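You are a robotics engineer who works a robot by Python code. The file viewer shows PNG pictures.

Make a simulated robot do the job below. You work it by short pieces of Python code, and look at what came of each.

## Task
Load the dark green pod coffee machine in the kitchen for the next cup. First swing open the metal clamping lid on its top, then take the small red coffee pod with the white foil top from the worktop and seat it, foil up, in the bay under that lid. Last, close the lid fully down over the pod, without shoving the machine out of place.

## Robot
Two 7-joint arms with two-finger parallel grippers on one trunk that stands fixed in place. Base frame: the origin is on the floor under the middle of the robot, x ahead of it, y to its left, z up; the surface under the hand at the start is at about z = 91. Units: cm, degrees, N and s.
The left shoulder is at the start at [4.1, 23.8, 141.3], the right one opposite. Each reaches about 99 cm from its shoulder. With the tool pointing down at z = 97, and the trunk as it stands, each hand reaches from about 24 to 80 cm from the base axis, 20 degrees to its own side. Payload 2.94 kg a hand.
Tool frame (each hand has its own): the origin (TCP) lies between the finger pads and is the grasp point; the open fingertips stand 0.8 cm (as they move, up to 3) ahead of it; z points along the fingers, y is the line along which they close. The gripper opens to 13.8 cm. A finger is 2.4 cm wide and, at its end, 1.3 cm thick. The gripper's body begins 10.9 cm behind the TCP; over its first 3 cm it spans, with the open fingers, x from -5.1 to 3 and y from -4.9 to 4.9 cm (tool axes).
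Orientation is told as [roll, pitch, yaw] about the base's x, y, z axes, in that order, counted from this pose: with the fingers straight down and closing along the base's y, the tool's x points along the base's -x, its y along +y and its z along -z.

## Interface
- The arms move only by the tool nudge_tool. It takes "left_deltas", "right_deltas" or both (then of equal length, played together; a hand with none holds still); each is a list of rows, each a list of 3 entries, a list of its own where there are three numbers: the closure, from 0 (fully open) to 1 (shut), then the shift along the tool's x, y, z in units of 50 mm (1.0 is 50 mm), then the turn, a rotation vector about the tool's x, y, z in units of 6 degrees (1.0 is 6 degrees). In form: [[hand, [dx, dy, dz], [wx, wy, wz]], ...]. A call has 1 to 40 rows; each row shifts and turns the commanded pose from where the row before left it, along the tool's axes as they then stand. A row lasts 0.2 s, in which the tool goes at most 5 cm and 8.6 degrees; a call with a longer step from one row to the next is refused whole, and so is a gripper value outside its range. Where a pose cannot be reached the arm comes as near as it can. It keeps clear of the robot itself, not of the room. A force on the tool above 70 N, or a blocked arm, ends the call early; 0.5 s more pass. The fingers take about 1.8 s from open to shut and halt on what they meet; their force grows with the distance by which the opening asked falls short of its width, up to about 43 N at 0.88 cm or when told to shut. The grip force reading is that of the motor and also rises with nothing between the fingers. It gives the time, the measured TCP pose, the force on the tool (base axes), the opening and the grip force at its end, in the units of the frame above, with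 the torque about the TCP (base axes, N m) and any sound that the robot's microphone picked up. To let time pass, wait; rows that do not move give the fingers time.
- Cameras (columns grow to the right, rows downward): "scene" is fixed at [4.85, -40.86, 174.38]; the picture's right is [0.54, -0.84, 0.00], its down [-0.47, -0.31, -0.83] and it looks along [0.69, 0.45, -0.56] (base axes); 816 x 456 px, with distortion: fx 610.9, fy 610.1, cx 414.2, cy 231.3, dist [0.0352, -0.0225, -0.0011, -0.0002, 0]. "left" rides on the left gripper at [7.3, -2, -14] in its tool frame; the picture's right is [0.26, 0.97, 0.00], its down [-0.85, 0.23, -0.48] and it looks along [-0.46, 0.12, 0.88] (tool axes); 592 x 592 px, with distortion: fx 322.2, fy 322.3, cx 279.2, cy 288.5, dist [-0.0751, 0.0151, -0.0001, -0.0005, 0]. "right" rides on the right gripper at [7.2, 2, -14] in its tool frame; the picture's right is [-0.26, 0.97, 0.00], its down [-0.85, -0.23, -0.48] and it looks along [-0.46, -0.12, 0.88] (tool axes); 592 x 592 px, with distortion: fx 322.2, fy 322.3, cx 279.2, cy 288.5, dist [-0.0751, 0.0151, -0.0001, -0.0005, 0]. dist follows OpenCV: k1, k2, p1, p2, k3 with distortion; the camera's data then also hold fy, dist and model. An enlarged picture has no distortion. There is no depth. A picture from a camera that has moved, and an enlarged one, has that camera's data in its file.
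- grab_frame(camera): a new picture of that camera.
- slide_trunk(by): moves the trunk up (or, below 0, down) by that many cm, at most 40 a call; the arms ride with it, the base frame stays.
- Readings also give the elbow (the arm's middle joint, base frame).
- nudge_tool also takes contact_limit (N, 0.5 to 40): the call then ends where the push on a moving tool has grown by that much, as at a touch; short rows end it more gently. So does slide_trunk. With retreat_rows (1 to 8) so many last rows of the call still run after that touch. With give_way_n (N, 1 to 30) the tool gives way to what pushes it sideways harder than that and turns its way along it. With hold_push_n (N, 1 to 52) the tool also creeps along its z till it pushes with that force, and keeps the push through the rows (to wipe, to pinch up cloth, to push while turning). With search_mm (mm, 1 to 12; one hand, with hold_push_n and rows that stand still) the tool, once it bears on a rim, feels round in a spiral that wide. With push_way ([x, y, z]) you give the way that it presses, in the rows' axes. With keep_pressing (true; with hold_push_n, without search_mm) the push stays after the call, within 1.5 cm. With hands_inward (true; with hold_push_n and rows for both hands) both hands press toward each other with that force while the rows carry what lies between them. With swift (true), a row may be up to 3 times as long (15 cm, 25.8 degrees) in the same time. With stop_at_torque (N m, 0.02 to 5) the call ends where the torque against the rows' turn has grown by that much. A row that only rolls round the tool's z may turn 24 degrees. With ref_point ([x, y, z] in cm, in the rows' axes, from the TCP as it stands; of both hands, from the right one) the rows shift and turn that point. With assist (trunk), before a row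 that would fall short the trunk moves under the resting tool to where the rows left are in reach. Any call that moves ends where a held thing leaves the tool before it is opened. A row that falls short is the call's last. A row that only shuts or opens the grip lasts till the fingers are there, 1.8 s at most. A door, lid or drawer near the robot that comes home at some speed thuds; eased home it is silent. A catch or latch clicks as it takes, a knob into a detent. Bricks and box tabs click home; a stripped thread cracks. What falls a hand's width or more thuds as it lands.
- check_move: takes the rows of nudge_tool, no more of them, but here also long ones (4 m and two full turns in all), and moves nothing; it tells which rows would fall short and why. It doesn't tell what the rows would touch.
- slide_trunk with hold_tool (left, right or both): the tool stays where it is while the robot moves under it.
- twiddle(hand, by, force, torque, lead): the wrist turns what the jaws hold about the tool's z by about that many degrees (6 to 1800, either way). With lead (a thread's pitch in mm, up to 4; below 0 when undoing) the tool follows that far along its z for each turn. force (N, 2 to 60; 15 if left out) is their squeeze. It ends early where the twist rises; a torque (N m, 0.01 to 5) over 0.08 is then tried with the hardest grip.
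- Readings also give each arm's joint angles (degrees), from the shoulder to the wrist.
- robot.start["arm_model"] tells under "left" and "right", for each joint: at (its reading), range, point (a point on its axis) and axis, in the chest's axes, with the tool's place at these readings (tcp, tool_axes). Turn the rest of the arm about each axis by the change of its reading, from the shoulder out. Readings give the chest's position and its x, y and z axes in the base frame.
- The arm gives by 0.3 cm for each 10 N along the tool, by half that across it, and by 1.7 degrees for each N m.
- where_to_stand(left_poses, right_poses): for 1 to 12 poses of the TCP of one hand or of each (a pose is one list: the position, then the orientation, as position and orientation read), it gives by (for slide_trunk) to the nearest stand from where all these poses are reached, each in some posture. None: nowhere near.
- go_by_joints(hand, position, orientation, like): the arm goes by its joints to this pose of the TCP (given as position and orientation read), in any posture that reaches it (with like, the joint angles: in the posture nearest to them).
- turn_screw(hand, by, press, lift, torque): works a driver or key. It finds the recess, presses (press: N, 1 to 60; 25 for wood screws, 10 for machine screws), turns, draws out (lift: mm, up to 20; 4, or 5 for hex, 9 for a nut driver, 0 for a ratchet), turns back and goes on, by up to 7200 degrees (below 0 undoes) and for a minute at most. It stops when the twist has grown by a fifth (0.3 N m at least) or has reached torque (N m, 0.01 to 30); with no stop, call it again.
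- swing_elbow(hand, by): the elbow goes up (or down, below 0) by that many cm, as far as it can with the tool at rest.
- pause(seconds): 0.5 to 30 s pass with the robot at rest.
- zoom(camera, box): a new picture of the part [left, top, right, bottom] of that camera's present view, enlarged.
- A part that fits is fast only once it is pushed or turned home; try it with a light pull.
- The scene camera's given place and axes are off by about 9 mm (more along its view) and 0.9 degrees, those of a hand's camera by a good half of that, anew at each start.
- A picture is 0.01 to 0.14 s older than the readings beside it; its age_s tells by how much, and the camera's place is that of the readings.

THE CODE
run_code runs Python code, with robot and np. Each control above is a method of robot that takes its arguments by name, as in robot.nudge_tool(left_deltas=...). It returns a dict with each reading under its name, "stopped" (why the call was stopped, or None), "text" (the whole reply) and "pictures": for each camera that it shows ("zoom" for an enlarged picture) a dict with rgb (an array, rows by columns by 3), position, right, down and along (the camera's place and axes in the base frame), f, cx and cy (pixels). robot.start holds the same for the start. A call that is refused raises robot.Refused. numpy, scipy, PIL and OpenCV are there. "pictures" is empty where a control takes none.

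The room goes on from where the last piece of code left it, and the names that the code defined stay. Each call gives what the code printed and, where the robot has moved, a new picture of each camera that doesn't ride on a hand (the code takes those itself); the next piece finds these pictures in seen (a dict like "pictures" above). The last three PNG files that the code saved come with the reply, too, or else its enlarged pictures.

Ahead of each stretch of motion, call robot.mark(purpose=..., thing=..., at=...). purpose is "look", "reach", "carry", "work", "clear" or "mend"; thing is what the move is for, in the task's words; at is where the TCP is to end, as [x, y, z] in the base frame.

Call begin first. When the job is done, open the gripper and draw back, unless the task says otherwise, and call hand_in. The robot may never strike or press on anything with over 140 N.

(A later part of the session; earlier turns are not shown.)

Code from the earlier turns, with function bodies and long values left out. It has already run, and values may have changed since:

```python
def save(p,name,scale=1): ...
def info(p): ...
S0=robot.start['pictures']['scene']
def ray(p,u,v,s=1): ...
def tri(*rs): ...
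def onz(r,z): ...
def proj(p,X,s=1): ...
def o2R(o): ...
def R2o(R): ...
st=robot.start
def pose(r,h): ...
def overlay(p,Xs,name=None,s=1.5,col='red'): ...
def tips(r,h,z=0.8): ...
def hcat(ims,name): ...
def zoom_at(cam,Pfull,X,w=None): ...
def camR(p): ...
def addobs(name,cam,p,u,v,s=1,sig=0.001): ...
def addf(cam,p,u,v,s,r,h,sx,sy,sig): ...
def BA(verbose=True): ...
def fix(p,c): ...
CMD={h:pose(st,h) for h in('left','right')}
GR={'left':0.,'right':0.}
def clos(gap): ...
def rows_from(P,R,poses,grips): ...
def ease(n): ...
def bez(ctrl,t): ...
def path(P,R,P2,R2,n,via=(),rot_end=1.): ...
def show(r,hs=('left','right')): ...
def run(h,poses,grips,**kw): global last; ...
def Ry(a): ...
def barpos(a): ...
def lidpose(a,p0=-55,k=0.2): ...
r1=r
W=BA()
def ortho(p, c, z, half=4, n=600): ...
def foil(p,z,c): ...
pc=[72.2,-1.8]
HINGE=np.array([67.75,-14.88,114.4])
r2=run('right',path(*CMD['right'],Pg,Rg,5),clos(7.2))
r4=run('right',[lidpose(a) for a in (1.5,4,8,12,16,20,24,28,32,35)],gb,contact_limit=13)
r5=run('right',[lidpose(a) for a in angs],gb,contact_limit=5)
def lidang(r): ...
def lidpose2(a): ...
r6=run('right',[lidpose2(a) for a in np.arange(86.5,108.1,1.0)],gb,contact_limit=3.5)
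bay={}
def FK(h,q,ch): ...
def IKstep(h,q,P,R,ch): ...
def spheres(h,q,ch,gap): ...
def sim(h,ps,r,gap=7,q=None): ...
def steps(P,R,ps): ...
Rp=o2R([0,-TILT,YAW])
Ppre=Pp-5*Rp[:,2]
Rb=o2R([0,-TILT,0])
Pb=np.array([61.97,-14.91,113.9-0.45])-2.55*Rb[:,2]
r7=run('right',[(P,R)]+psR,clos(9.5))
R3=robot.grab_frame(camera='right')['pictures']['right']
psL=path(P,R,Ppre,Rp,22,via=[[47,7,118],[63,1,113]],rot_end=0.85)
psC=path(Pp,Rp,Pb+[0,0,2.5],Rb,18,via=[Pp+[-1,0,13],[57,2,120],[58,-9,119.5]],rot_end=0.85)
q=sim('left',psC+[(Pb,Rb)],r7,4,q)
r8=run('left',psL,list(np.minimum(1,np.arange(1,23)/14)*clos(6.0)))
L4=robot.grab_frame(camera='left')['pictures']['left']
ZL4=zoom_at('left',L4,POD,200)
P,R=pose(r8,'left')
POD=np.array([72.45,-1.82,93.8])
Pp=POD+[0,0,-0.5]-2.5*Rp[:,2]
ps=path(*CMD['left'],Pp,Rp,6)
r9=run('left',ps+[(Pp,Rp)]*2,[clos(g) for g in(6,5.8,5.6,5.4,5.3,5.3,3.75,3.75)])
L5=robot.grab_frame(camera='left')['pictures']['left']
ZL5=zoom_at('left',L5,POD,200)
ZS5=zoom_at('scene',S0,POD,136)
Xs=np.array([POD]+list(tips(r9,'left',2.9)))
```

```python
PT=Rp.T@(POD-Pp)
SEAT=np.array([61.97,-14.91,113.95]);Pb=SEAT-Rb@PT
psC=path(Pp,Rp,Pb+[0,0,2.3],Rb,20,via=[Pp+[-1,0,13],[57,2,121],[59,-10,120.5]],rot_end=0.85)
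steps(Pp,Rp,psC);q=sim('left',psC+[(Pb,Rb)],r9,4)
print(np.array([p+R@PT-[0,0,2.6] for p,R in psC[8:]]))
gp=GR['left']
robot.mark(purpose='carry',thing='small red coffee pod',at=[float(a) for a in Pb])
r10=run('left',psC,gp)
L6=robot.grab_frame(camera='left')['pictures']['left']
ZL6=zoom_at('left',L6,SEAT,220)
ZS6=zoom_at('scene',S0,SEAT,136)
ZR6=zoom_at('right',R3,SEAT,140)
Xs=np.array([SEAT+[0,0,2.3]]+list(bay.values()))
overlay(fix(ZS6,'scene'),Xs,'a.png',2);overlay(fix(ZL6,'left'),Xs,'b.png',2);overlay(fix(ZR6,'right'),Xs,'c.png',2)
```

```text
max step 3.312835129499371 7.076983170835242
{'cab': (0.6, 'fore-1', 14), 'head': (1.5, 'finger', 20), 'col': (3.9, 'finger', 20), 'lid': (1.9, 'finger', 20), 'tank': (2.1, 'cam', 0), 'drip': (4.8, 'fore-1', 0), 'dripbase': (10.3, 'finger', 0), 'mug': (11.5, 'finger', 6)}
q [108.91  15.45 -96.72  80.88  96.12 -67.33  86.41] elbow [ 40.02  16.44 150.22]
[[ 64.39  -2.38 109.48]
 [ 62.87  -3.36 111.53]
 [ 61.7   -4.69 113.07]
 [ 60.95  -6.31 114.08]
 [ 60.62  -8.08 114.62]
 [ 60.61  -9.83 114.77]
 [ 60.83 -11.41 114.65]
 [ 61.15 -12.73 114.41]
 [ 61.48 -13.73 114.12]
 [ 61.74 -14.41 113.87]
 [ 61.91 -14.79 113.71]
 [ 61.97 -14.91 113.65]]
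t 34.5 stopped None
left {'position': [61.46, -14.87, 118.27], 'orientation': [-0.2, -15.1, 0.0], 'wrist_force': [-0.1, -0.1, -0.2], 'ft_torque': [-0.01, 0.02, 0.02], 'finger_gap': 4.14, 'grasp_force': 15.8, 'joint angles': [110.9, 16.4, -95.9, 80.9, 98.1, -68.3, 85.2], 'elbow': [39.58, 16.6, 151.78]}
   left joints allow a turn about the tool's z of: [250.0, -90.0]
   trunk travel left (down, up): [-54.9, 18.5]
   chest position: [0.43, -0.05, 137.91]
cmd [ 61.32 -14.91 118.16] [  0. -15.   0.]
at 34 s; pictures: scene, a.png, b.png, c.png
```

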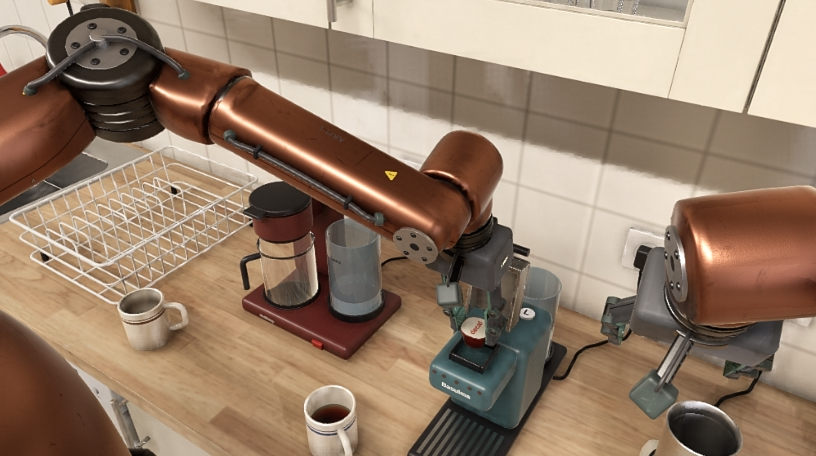

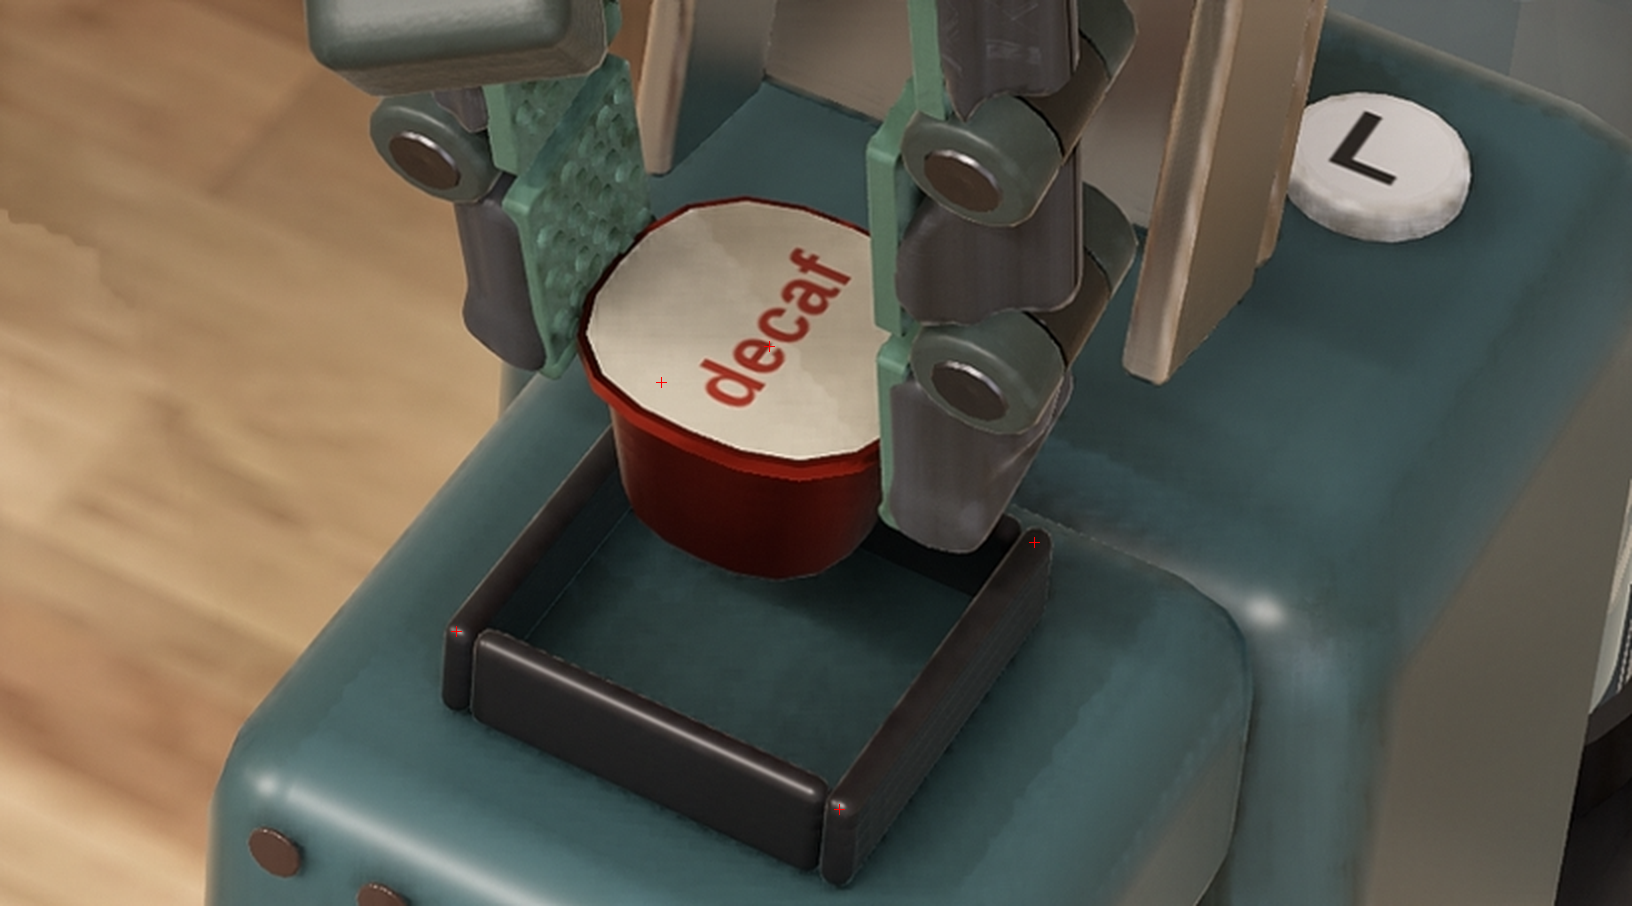

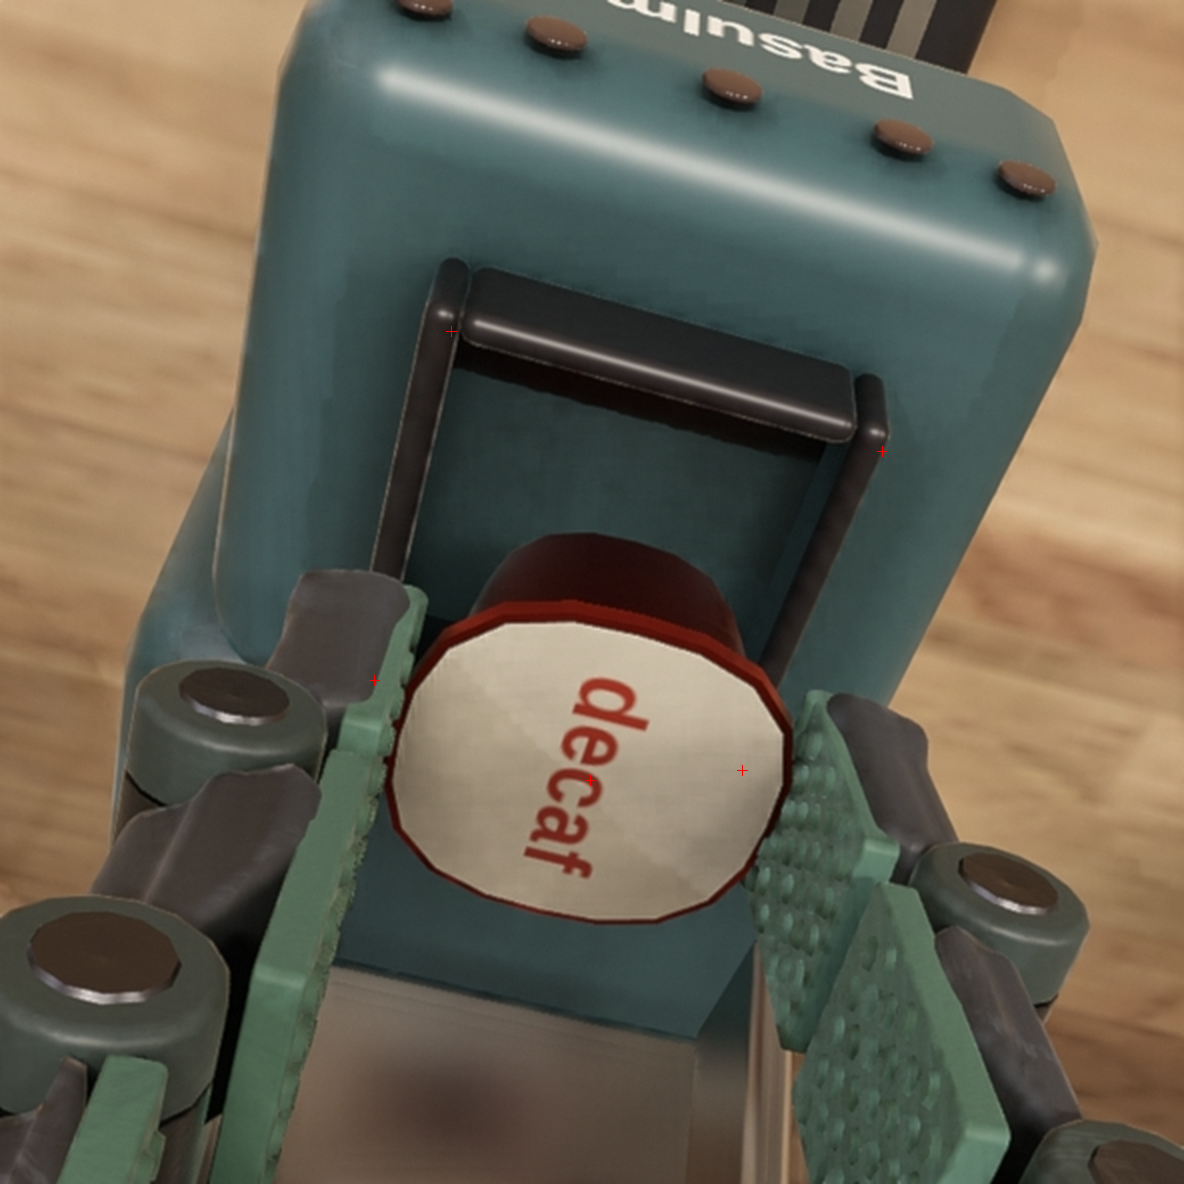

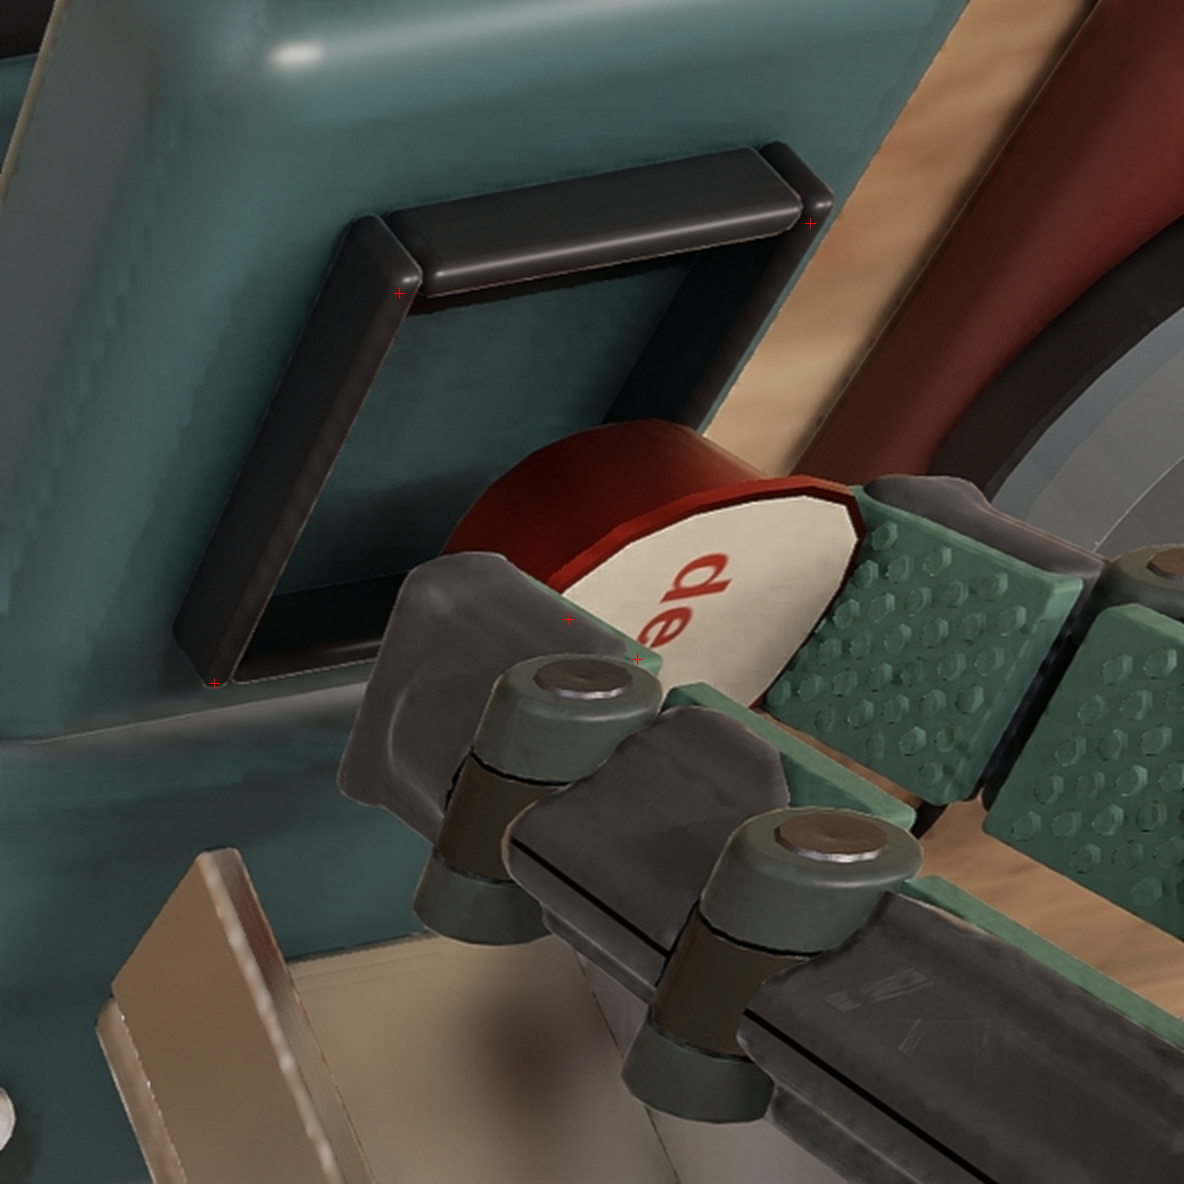

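```python
cams=[fix(ZS6,'scene'),fix(ZL6,'left'),fix(ZR6,'right')]
ob={'FR':((841,806),(443,318),(404,278)),'FL':((459,630),(875,437),(818,203)),'BR':((1037,541),None,(217,671)),
'd':((732,386),(608,701),(701,576)),'e':((759,353),(594,748),(664,622)),'c':((786,321),(583,790),None),'rimFL':((588,333),(783,738),(847,505)),'rimFR':((800,459),(450,643),(566,594)),
'tipL':((556,379),(808,692),(850,487)),'tipR':((879,512),(428,598),None)}
Q={}
for n,v in ob.items():
    X,e=tri(*[ray(c,*q,2) for c,q in zip(cams,v) if q]);Q[n]=X;print(n,X,np.array(e))
foil(cams[1],Q['e'][2],[62,-14.9])
hcat([ortho(c,[62,-14.9],Q['e'][2]) for c in cams],'a.png')
hcat([ortho(c,[62,-14.9],(Q['FR'][2]+Q['FL'][2])/2) for c in cams],'b.png')
```

```text
FR [ 59.25 -17.55 112.56] [0.09 0.01 0.08]
FL [ 59.18 -12.6  112.64] [0.1  0.02 0.1 ]
BR [ 64.32 -17.5  112.53] [0.08 0.08]
d [ 60.72 -15.06 116.55] [0.1  0.06 0.04]
e [ 61.41 -15.02 116.46] [0.13 0.05 0.08]
c [ 61.96 -15.03 116.59] [0.11 0.11]
rimFL [ 60.67 -13.21 116.28] [0.23 0.08 0.3 ]
rimFR [ 60.59 -16.47 116.36] [0.39 0.23 0.21]
tipL [ 60.52 -12.98 115.77] [0.08 0.04 0.05]
tipR [ 60.56 -17.03 115.86] [0.07 0.07]
centre 61.583447477413 -15.015825427102781 r 1.3528755327524087 2.3018326667426354 [ 1.81  0.08 -0.03  0.16  0.04] corner dir -4.680125368575899
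at 34 s; pictures: a.png, b.png
```

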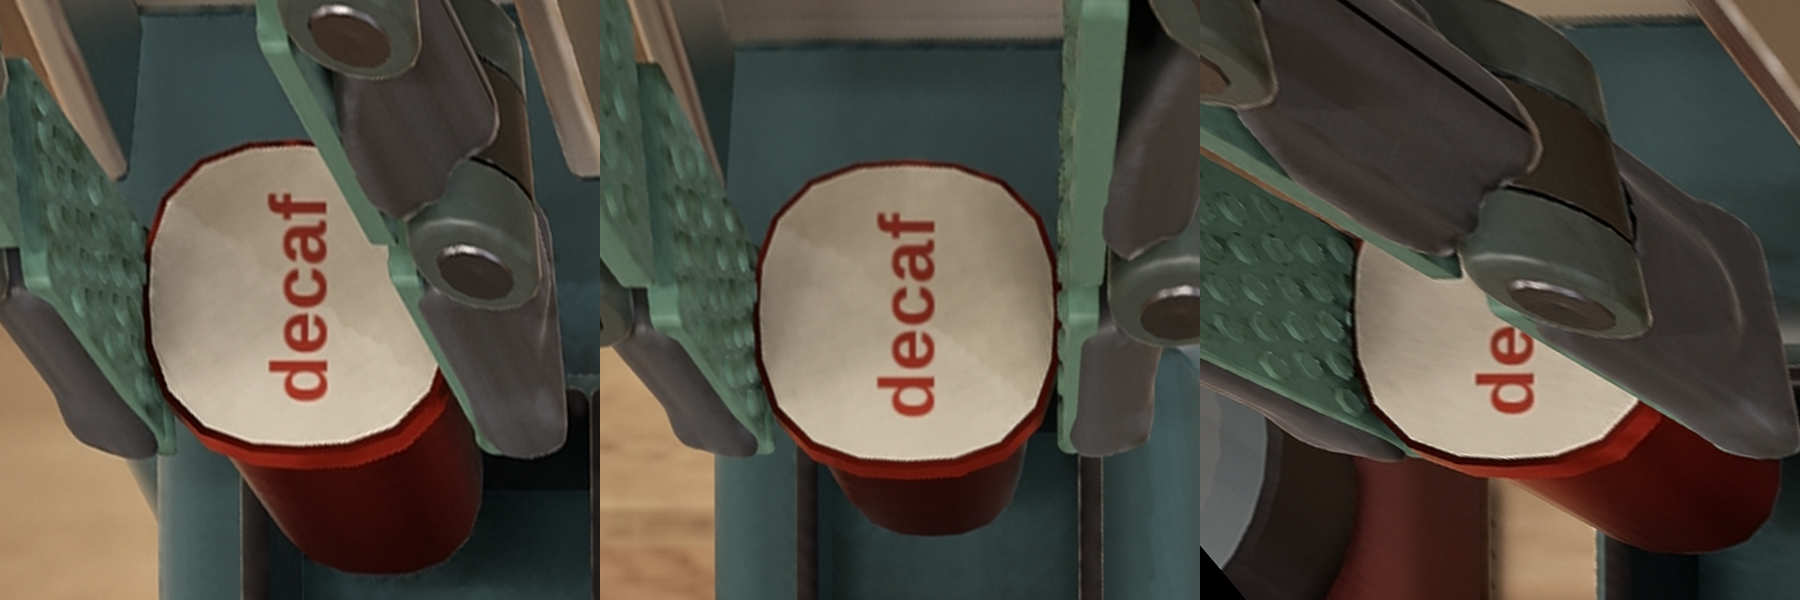

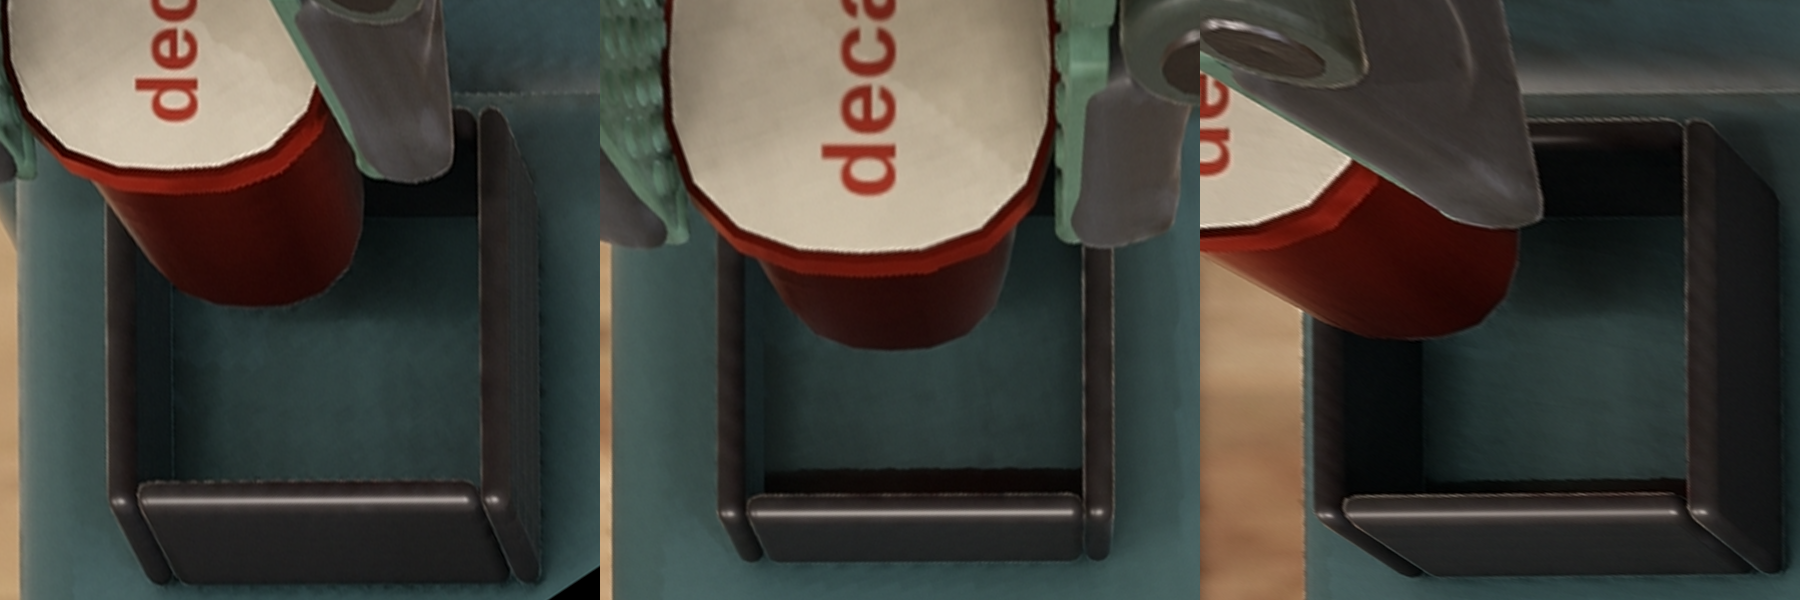

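```python
P0,_=CMD['left']
dz=[0.25,0.6,1.0,1.35,1.65,1.9,2.1,2.25,2.38,2.5,2.6,2.7,2.8,2.9]
ps=[(P0+np.array([-0.14,-0.09,0])*min(1,d/0.6)-[0,0,d],Rb) for d in dz]
robot.mark(purpose='carry',thing='small red coffee pod',at=[float(a) for a in P0+[-.14,-.09,-2.5]])
r11=run('left',ps,gp,contact_limit=3)
L7=robot.grab_frame(camera='left')['pictures']['left']
ZL7=zoom_at('left',L7,SEAT,220)
ZS7=zoom_at('scene',S0,SEAT,136)
ZR7=zoom_at('right',R3,SEAT,140)
save(ZS7,'a.png',1.5);save(ZL7,'b.png',1.5);save(ZR7,'c.png',1.5)
```

```text
t 37.8 stopped stopped in row 14 (left hand): the force on the tool changed by as much as was asked; the commanded pose now lies on the row's line, as far along as the tool got
left {'position': [61.26, -14.98, 115.66], 'orientation': [-0.2, -15.1, 0.0], 'wrist_force': [0.3, -0.2, 1.1], 'ft_torque': [-0.01, -0.02, 0.0], 'finger_gap': 4.14, 'grasp_force': 15.2, 'joint angles': [109.0, 15.6, -97.0, 81.4, 95.9, -66.8, 86.7], 'elbow': [40.28, 16.54, 150.39]}
   left joints allow a turn about the tool's z of: [250.0, -110.0]
   trunk travel left (down, up): [-55.0, 18.4]
   chest position: [0.43, -0.05, 137.91]
   stopped in row 14 (left hand): the force on the tool changed by as much as was asked; the commanded pose now lies on the row's line, as far along as the tool got
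cmd [ 61.18 -15.   115.26] [  0. -15.   0.]
at 38 s; pictures: scene, a.png, b.png, c.png
```

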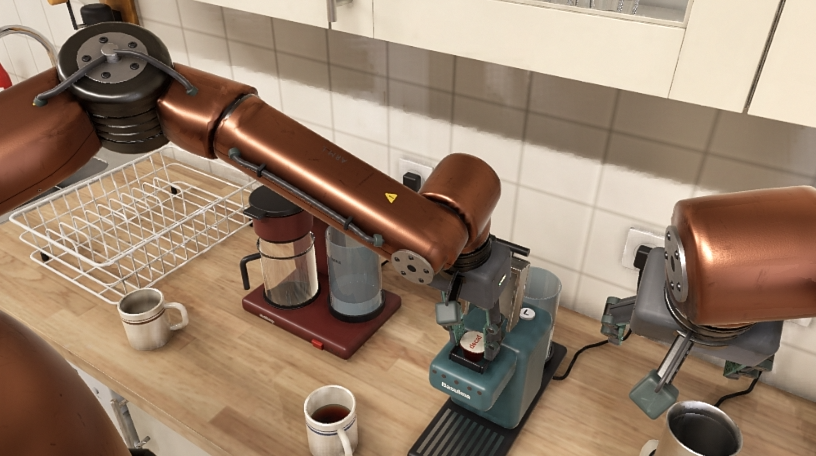

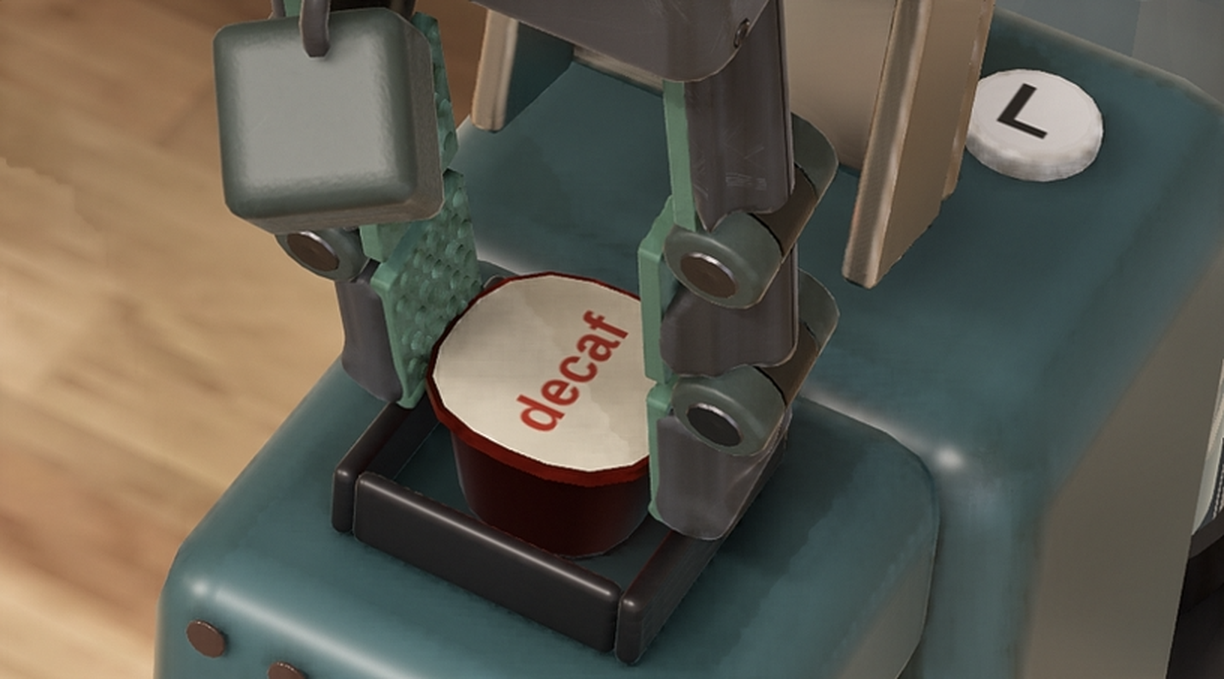

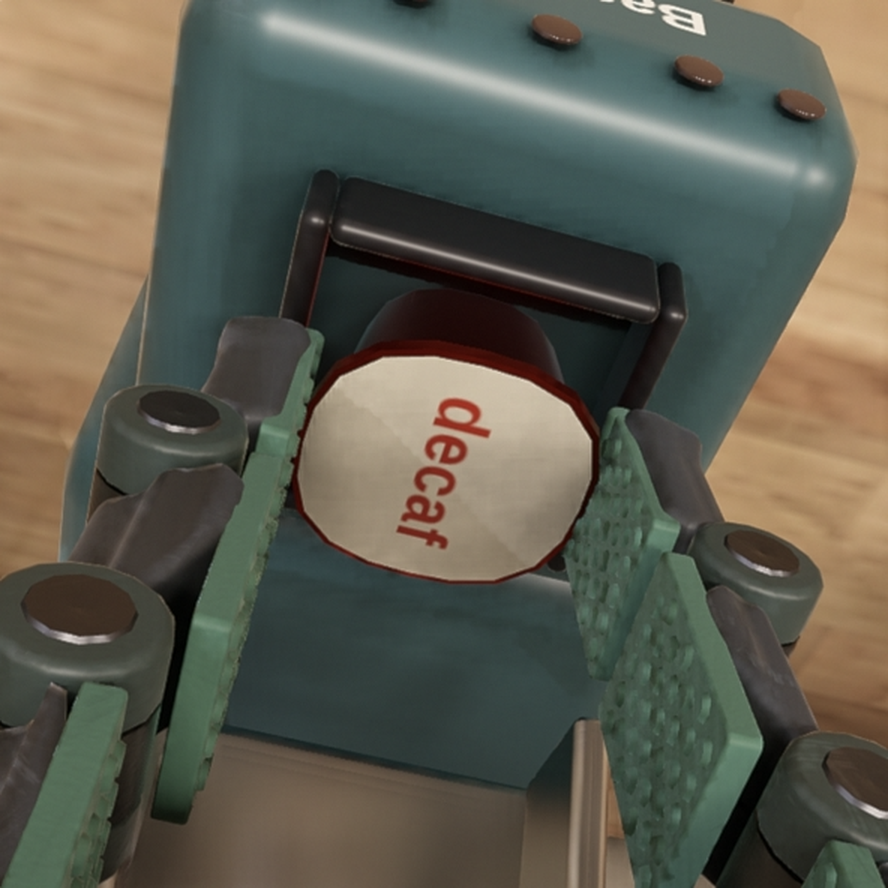

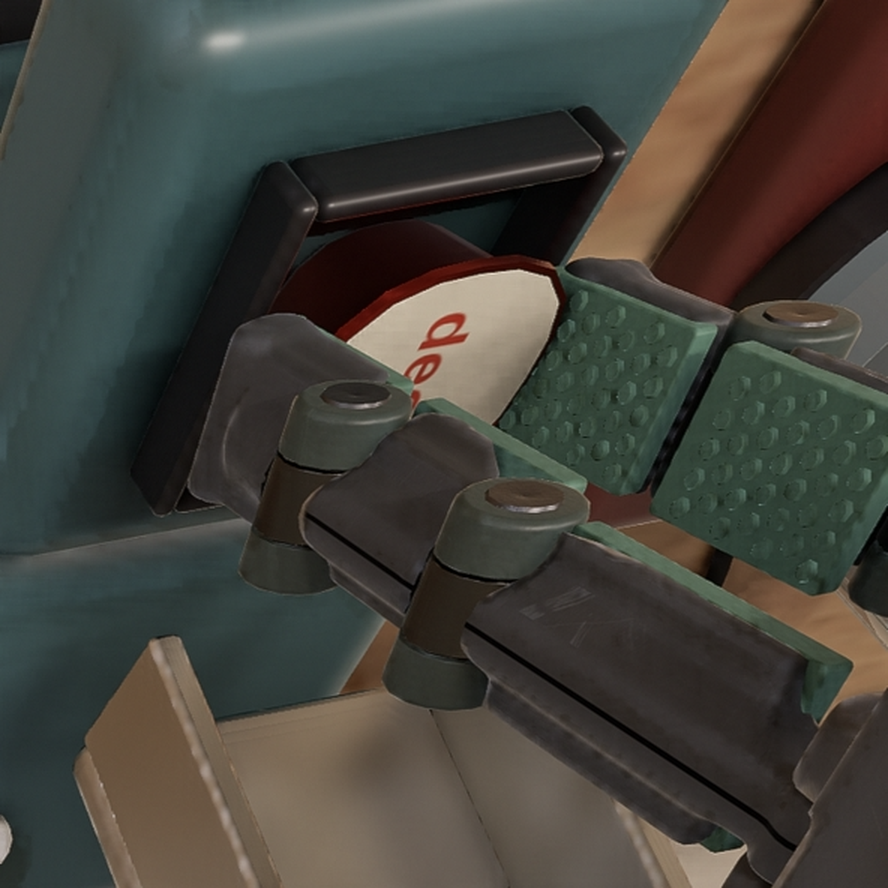

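```python
CMD['left']=(np.array([61.2,-15.0,115.6]),Rb)
P,R=CMD['left']
Rl=o2R([0,-38,0]);BT2=np.array([0.0,0,1.95])
BO=np.array([70.05,-14.96,125.2]);Pl=BO-Rl@BT2
ps=path(P,R,Pl,Rl,13,via=[P+[-1.5,0,8],Pl+[-6,0,2.5]],rot_end=0.8)
steps(P,R,ps);sim('left',ps,r11,9)
print(np.array([np.r_[p+2.6*R_[:,2],p-25.7*R_[:,2]] for p,R_ in ps]))
robot.mark(purpose='clear',thing='small red coffee pod',at=[float(a) for a in P])
r12=run('left',[(P,R)],clos(5.6))
robot.mark(purpose='reach',thing='metal clamping lid',at=[float(a) for a in Pl])
r13=run('left',ps,[clos(min(8.8,5.6+0.8*(i+1))) for i in range(13)])
L8=robot.grab_frame(camera='left')['pictures']['left']
ZL8=zoom_at('left',L8,BO,260)
ZS8=zoom_at('scene',S0,[65,-15,119],240)
ZR8=zoom_at('right',R3,[65,-15,119],220)
save(ZS8,'a.png',2);save(ZL8,'b.png',2);save(ZR8,'c.png',2)
```

```text
max step 2.037289331427167 3.4464828596632113
{'cab': (0.1, 'fore-1', 12), 'head': (1.6, 'finger', 0), 'col': (4.1, 'finger', 0), 'lid': (0.6, 'finger', 7), 'tank': (23.0, 'finger', 0), 'drip': (29.2, 'fore', 0), 'dripbase': (27.7, 'finger', 0), 'mug': (15.3, 'finger', 0)}
q [ 117.35   17.92 -102.24   83.58   79.82  -63.22   96.06] elbow [ 38.1   16.49 155.72]
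[[ 61.83 -15.   113.44  54.26 -15.   140.71]
 [ 61.75 -15.   114.46  53.46 -15.   141.52]
 [ 61.72 -15.   116.04  52.31 -15.   142.73]
 [ 61.85 -15.   117.99  51.06 -15.   144.15]
 [ 62.27 -14.99 120.07  49.95 -14.99 145.55]
 [ 63.04 -14.98 122.02  49.21 -14.98 146.71]
 [ 64.14 -14.98 123.61  48.95 -14.98 147.49]
 [ 65.49 -14.97 124.68  49.21 -14.97 147.83]
 [ 66.94 -14.96 125.2   49.92 -14.96 147.8 ]
 [ 68.32 -14.96 125.25  50.93 -14.96 147.58]
 [ 69.45 -14.96 125.04  52.02 -14.96 147.34]
 [ 70.19 -14.96 124.79  52.77 -14.96 147.09]
 [ 70.45 -14.96 124.69  53.03 -14.96 146.99]]
t 38.5 stopped None
left {'position': [61.26, -14.98, 115.63], 'orientation': [-0.2, -15.1, 0.0], 'wrist_force': [-0.1, -0.4, 0.4], 'mean force': [0.07, -0.11, 0.02], 'ft_torque': [0.01, 0.0, 0.0], 'finger_gap': 5.57, 'grasp_force': 0.1, 'joint angles': [108.9, 15.6, -97.0, 81.3, 95.9, -66.8, 86.6], 'elbow': [39.91, 16.57, 150.46]}
   left joints allow a turn about the tool's z of: [250.0, -110.0]
   trunk travel left (down, up): [-55.0, 18.4]
   chest position: [0.43, -0.05, 137.91]
cmd [ 61.2 -15.  115.6] [  0. -15.   0.]
t 42.2 stopped None
left {'position': [68.86, -14.9, 126.82], 'orientation': [-0.1, -37.8, 0.2], 'wrist_force': [-0.9, 0.2, 0.0], 'ft_torque': [0.02, 0.02, 0.02], 'finger_gap': 8.8, 'grasp_force': 0.0, 'joint angles': [117.1, 18.1, -101.7, 83.5, 79.8, -63.8, 95.8], 'elbow': [38.04, 16.89, 155.34]}
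   left joints allow a turn about the tool's z of: [270.0, -80.0]
   trunk travel left (down, up): [-55.0, 18.4]
   chest position: [0.44, -0.04, 137.88]
cmd [ 68.85 -14.96 126.74] [  0. -38.   0.]
at 42 s; pictures: scene, a.png, b.png, c.png
```

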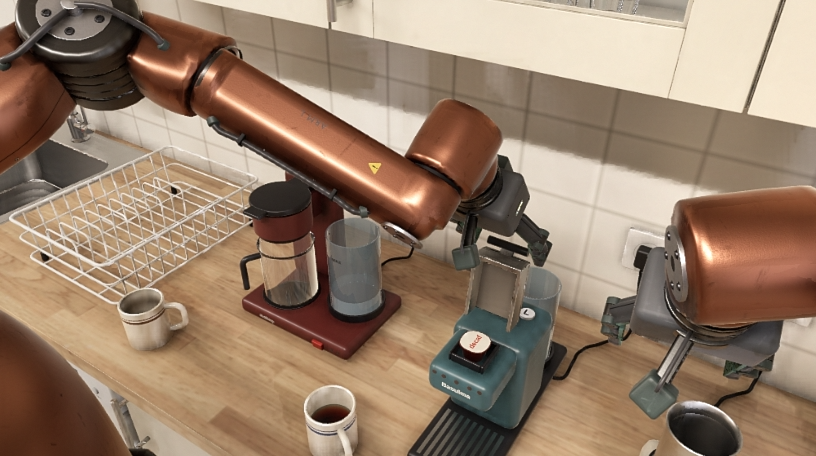

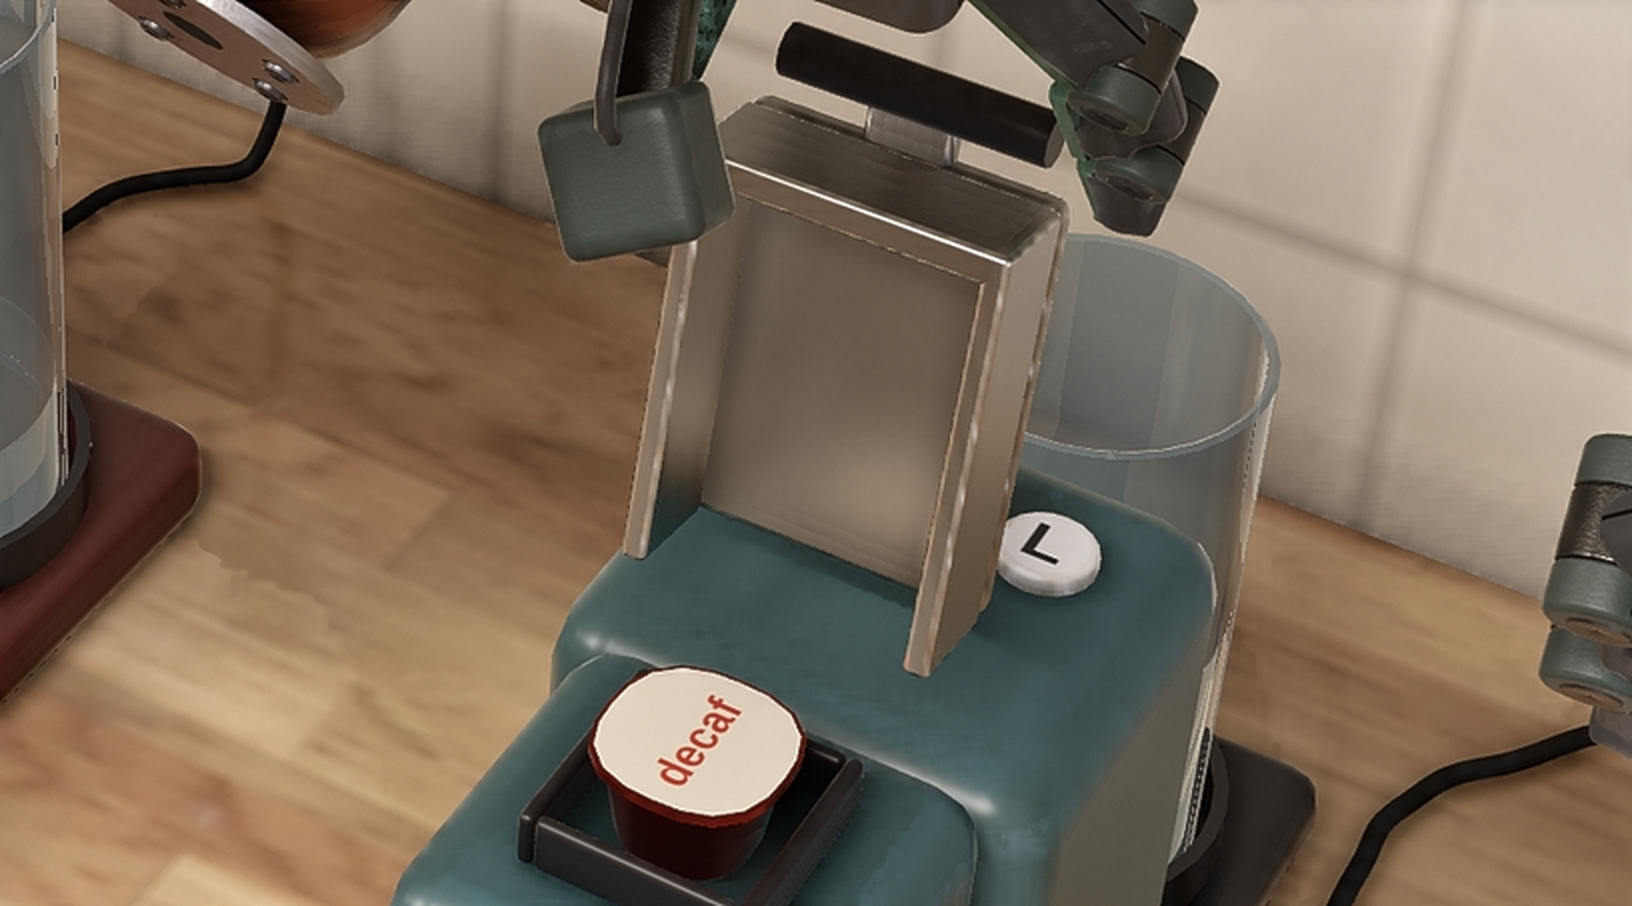

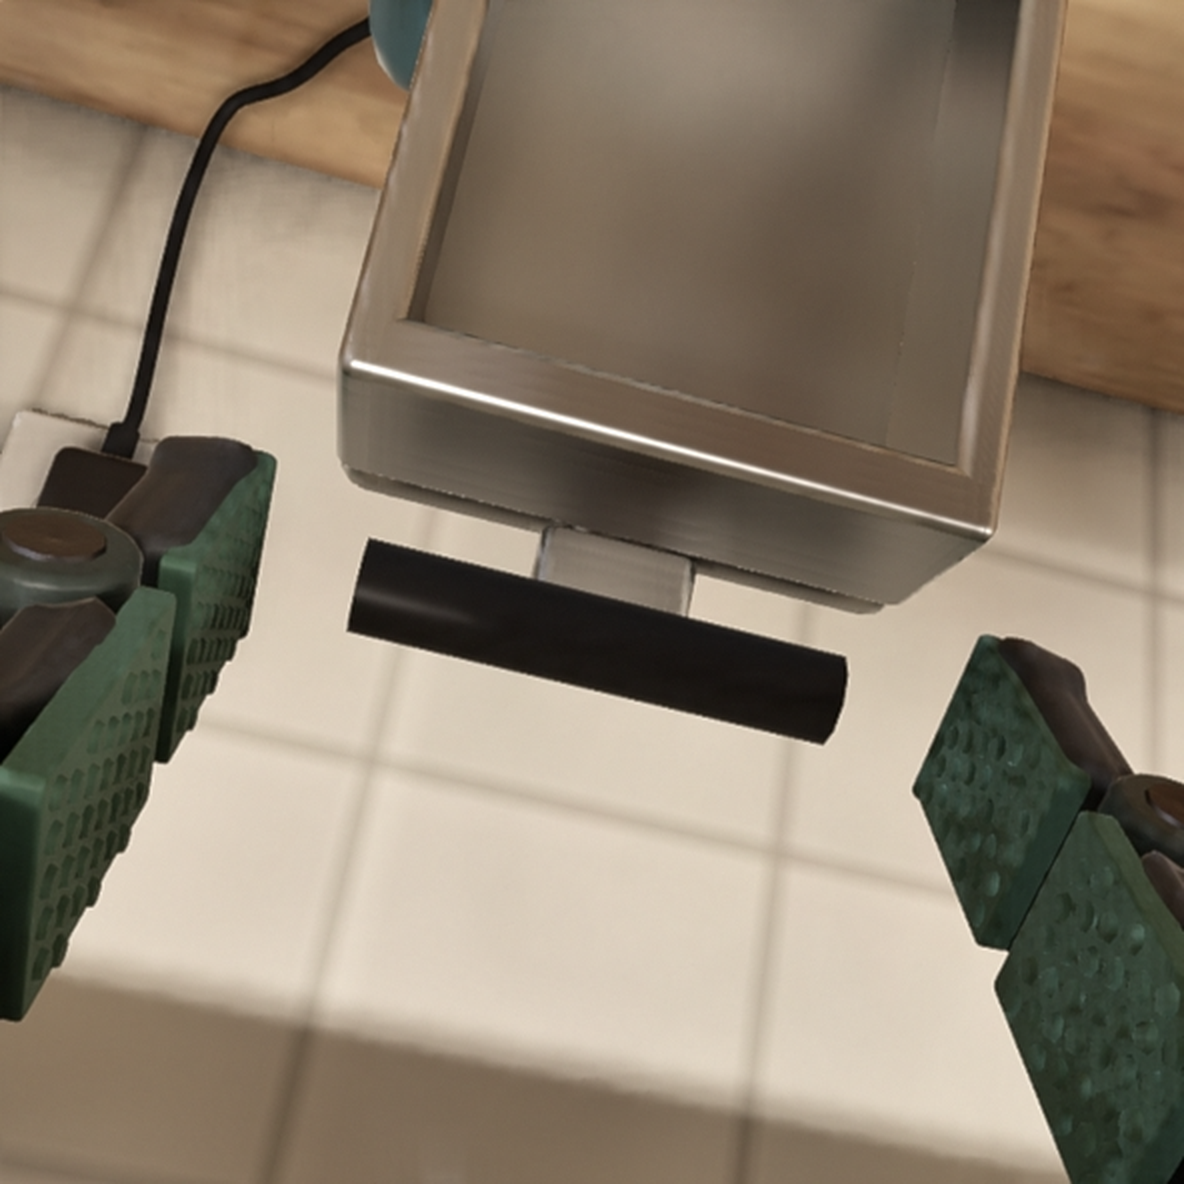

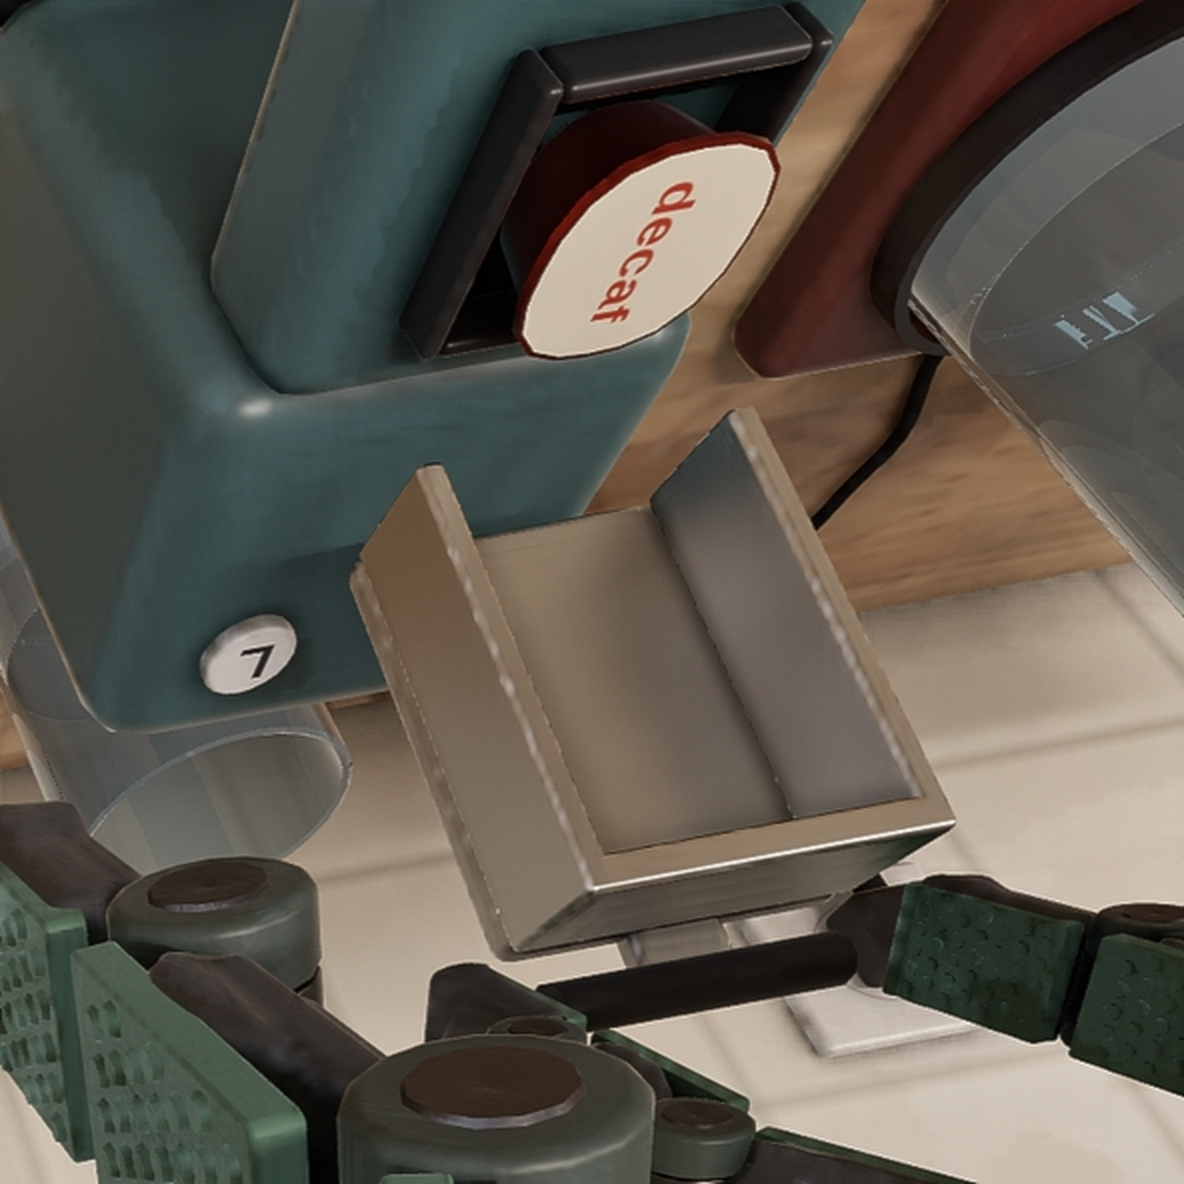

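```python
cams=[fix(ZL8,'left'),fix(ZR8,'right')]
T={n:Rl.T@(tri(*[ray(c,*q,2) for c,q in zip(cams,v)])[0]-Pl) for n,v in {'barL':((836,700),(843,955)),'t+':((980,636),(906,884)),'t-':((913,790),(884,992))}.items()}
off=T['barL']-(T['t+']+T['t-'])/2;print(T,off)
def barc(a):
    b=barpos(a);u=b-HINGE;u[1]=0;return b+u/np.linalg.norm(u)*0.13*np.clip((a-35)/67,0,1)
def closepose(a):
    R=o2R([0,-38-7*(102-a)/102,0]);return BO+barc(a)-barc(102)+[0,-0.04*(102-a)/102,0]-R@BT2,R
print(closepose(0)[0]+closepose(0)[1]@BT2)
if abs(off[0])<0.6 and -1.2<off[2]<-0.15 and abs(off[1]+1.4)<0.35:
    robot.mark(purpose='work',thing='metal clamping lid',at=[float(a) for a in closepose(0)[0]])
    gl=clos(6.3)
    r14=run('left',[CMD['left']],gl)
    if 7.0<r14['left_finger_gap']<7.35:
        angs=[101,99]+list(np.arange(96.5,14,-2.5))+[12.5,11.5]
        r15=run('left',[closepose(a) for a in angs],gl,contact_limit=8)
L9=robot.grab_frame(camera='left')['pictures']['left']
ZS9=zoom_at('scene',S0,[61,-15,114],160)
ZR9=zoom_at('right',R3,[61,-15,114],200)
save(ZS9,'a.png',1.5);save(L9,'b.png',1.5);save(ZR9,'c.png',2)
```

```text
{'barL': array([0.29, 2.82, 1.21]), 't+': array([1.35, 4.37, 1.73]), 't-': array([-0.95,  4.4 ,  1.71])} [ 0.09 -1.57 -0.51]
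[ 56.59 -15.   114.56]
t 43.2 stopped None
left {'position': [68.97, -15.1, 126.89], 'orientation': [-0.2, -37.8, 0.2], 'wrist_force': [-0.6, -1.0, 0.3], 'mean force': [0.16, -1.2, -0.04], 'ft_torque': [-0.31, 0.03, -0.27], 'finger_gap': 7.17, 'grasp_force': 34.5, 'joint angles': [117.1, 18.1, -101.6, 83.3, 79.9, -63.8, 95.7], 'elbow': [38.14, 16.47, 155.5]}
   left joints allow a turn about the tool's z of: [270.0, -80.0]
   trunk travel left (down, up): [-55.0, 18.4]
   chest position: [0.39, -0.08, 137.93]
cmd [ 68.85 -14.96 126.74] [  0. -38.   0.]
t 51.1 stopped None
left {'position': [55.83, -14.89, 118.43], 'orientation': [-0.2, -44.3, -0.1], 'wrist_force': [6.5, -3.6, -0.1], 'ft_torque': [-0.01, -0.11, 0.01], 'finger_gap': 7.17, 'grasp_force': 31.8, 'joint angles': [117.4, 16.8, -107.3, 110.6, 60.4, -70.4, 129.4], 'elbow': [38.08, 16.25, 155.33]}
   left joints allow a turn about the tool's z of: [340.0, -110.0]
   trunk travel left (down, up): [-55.0, 18.4]
   chest position: [0.46, -0.15, 137.8]
cmd [ 55.49 -15.   118.14] [  0.   -44.21   0.  ]
at 51 s; pictures: scene, a.png, b.png, c.png
```

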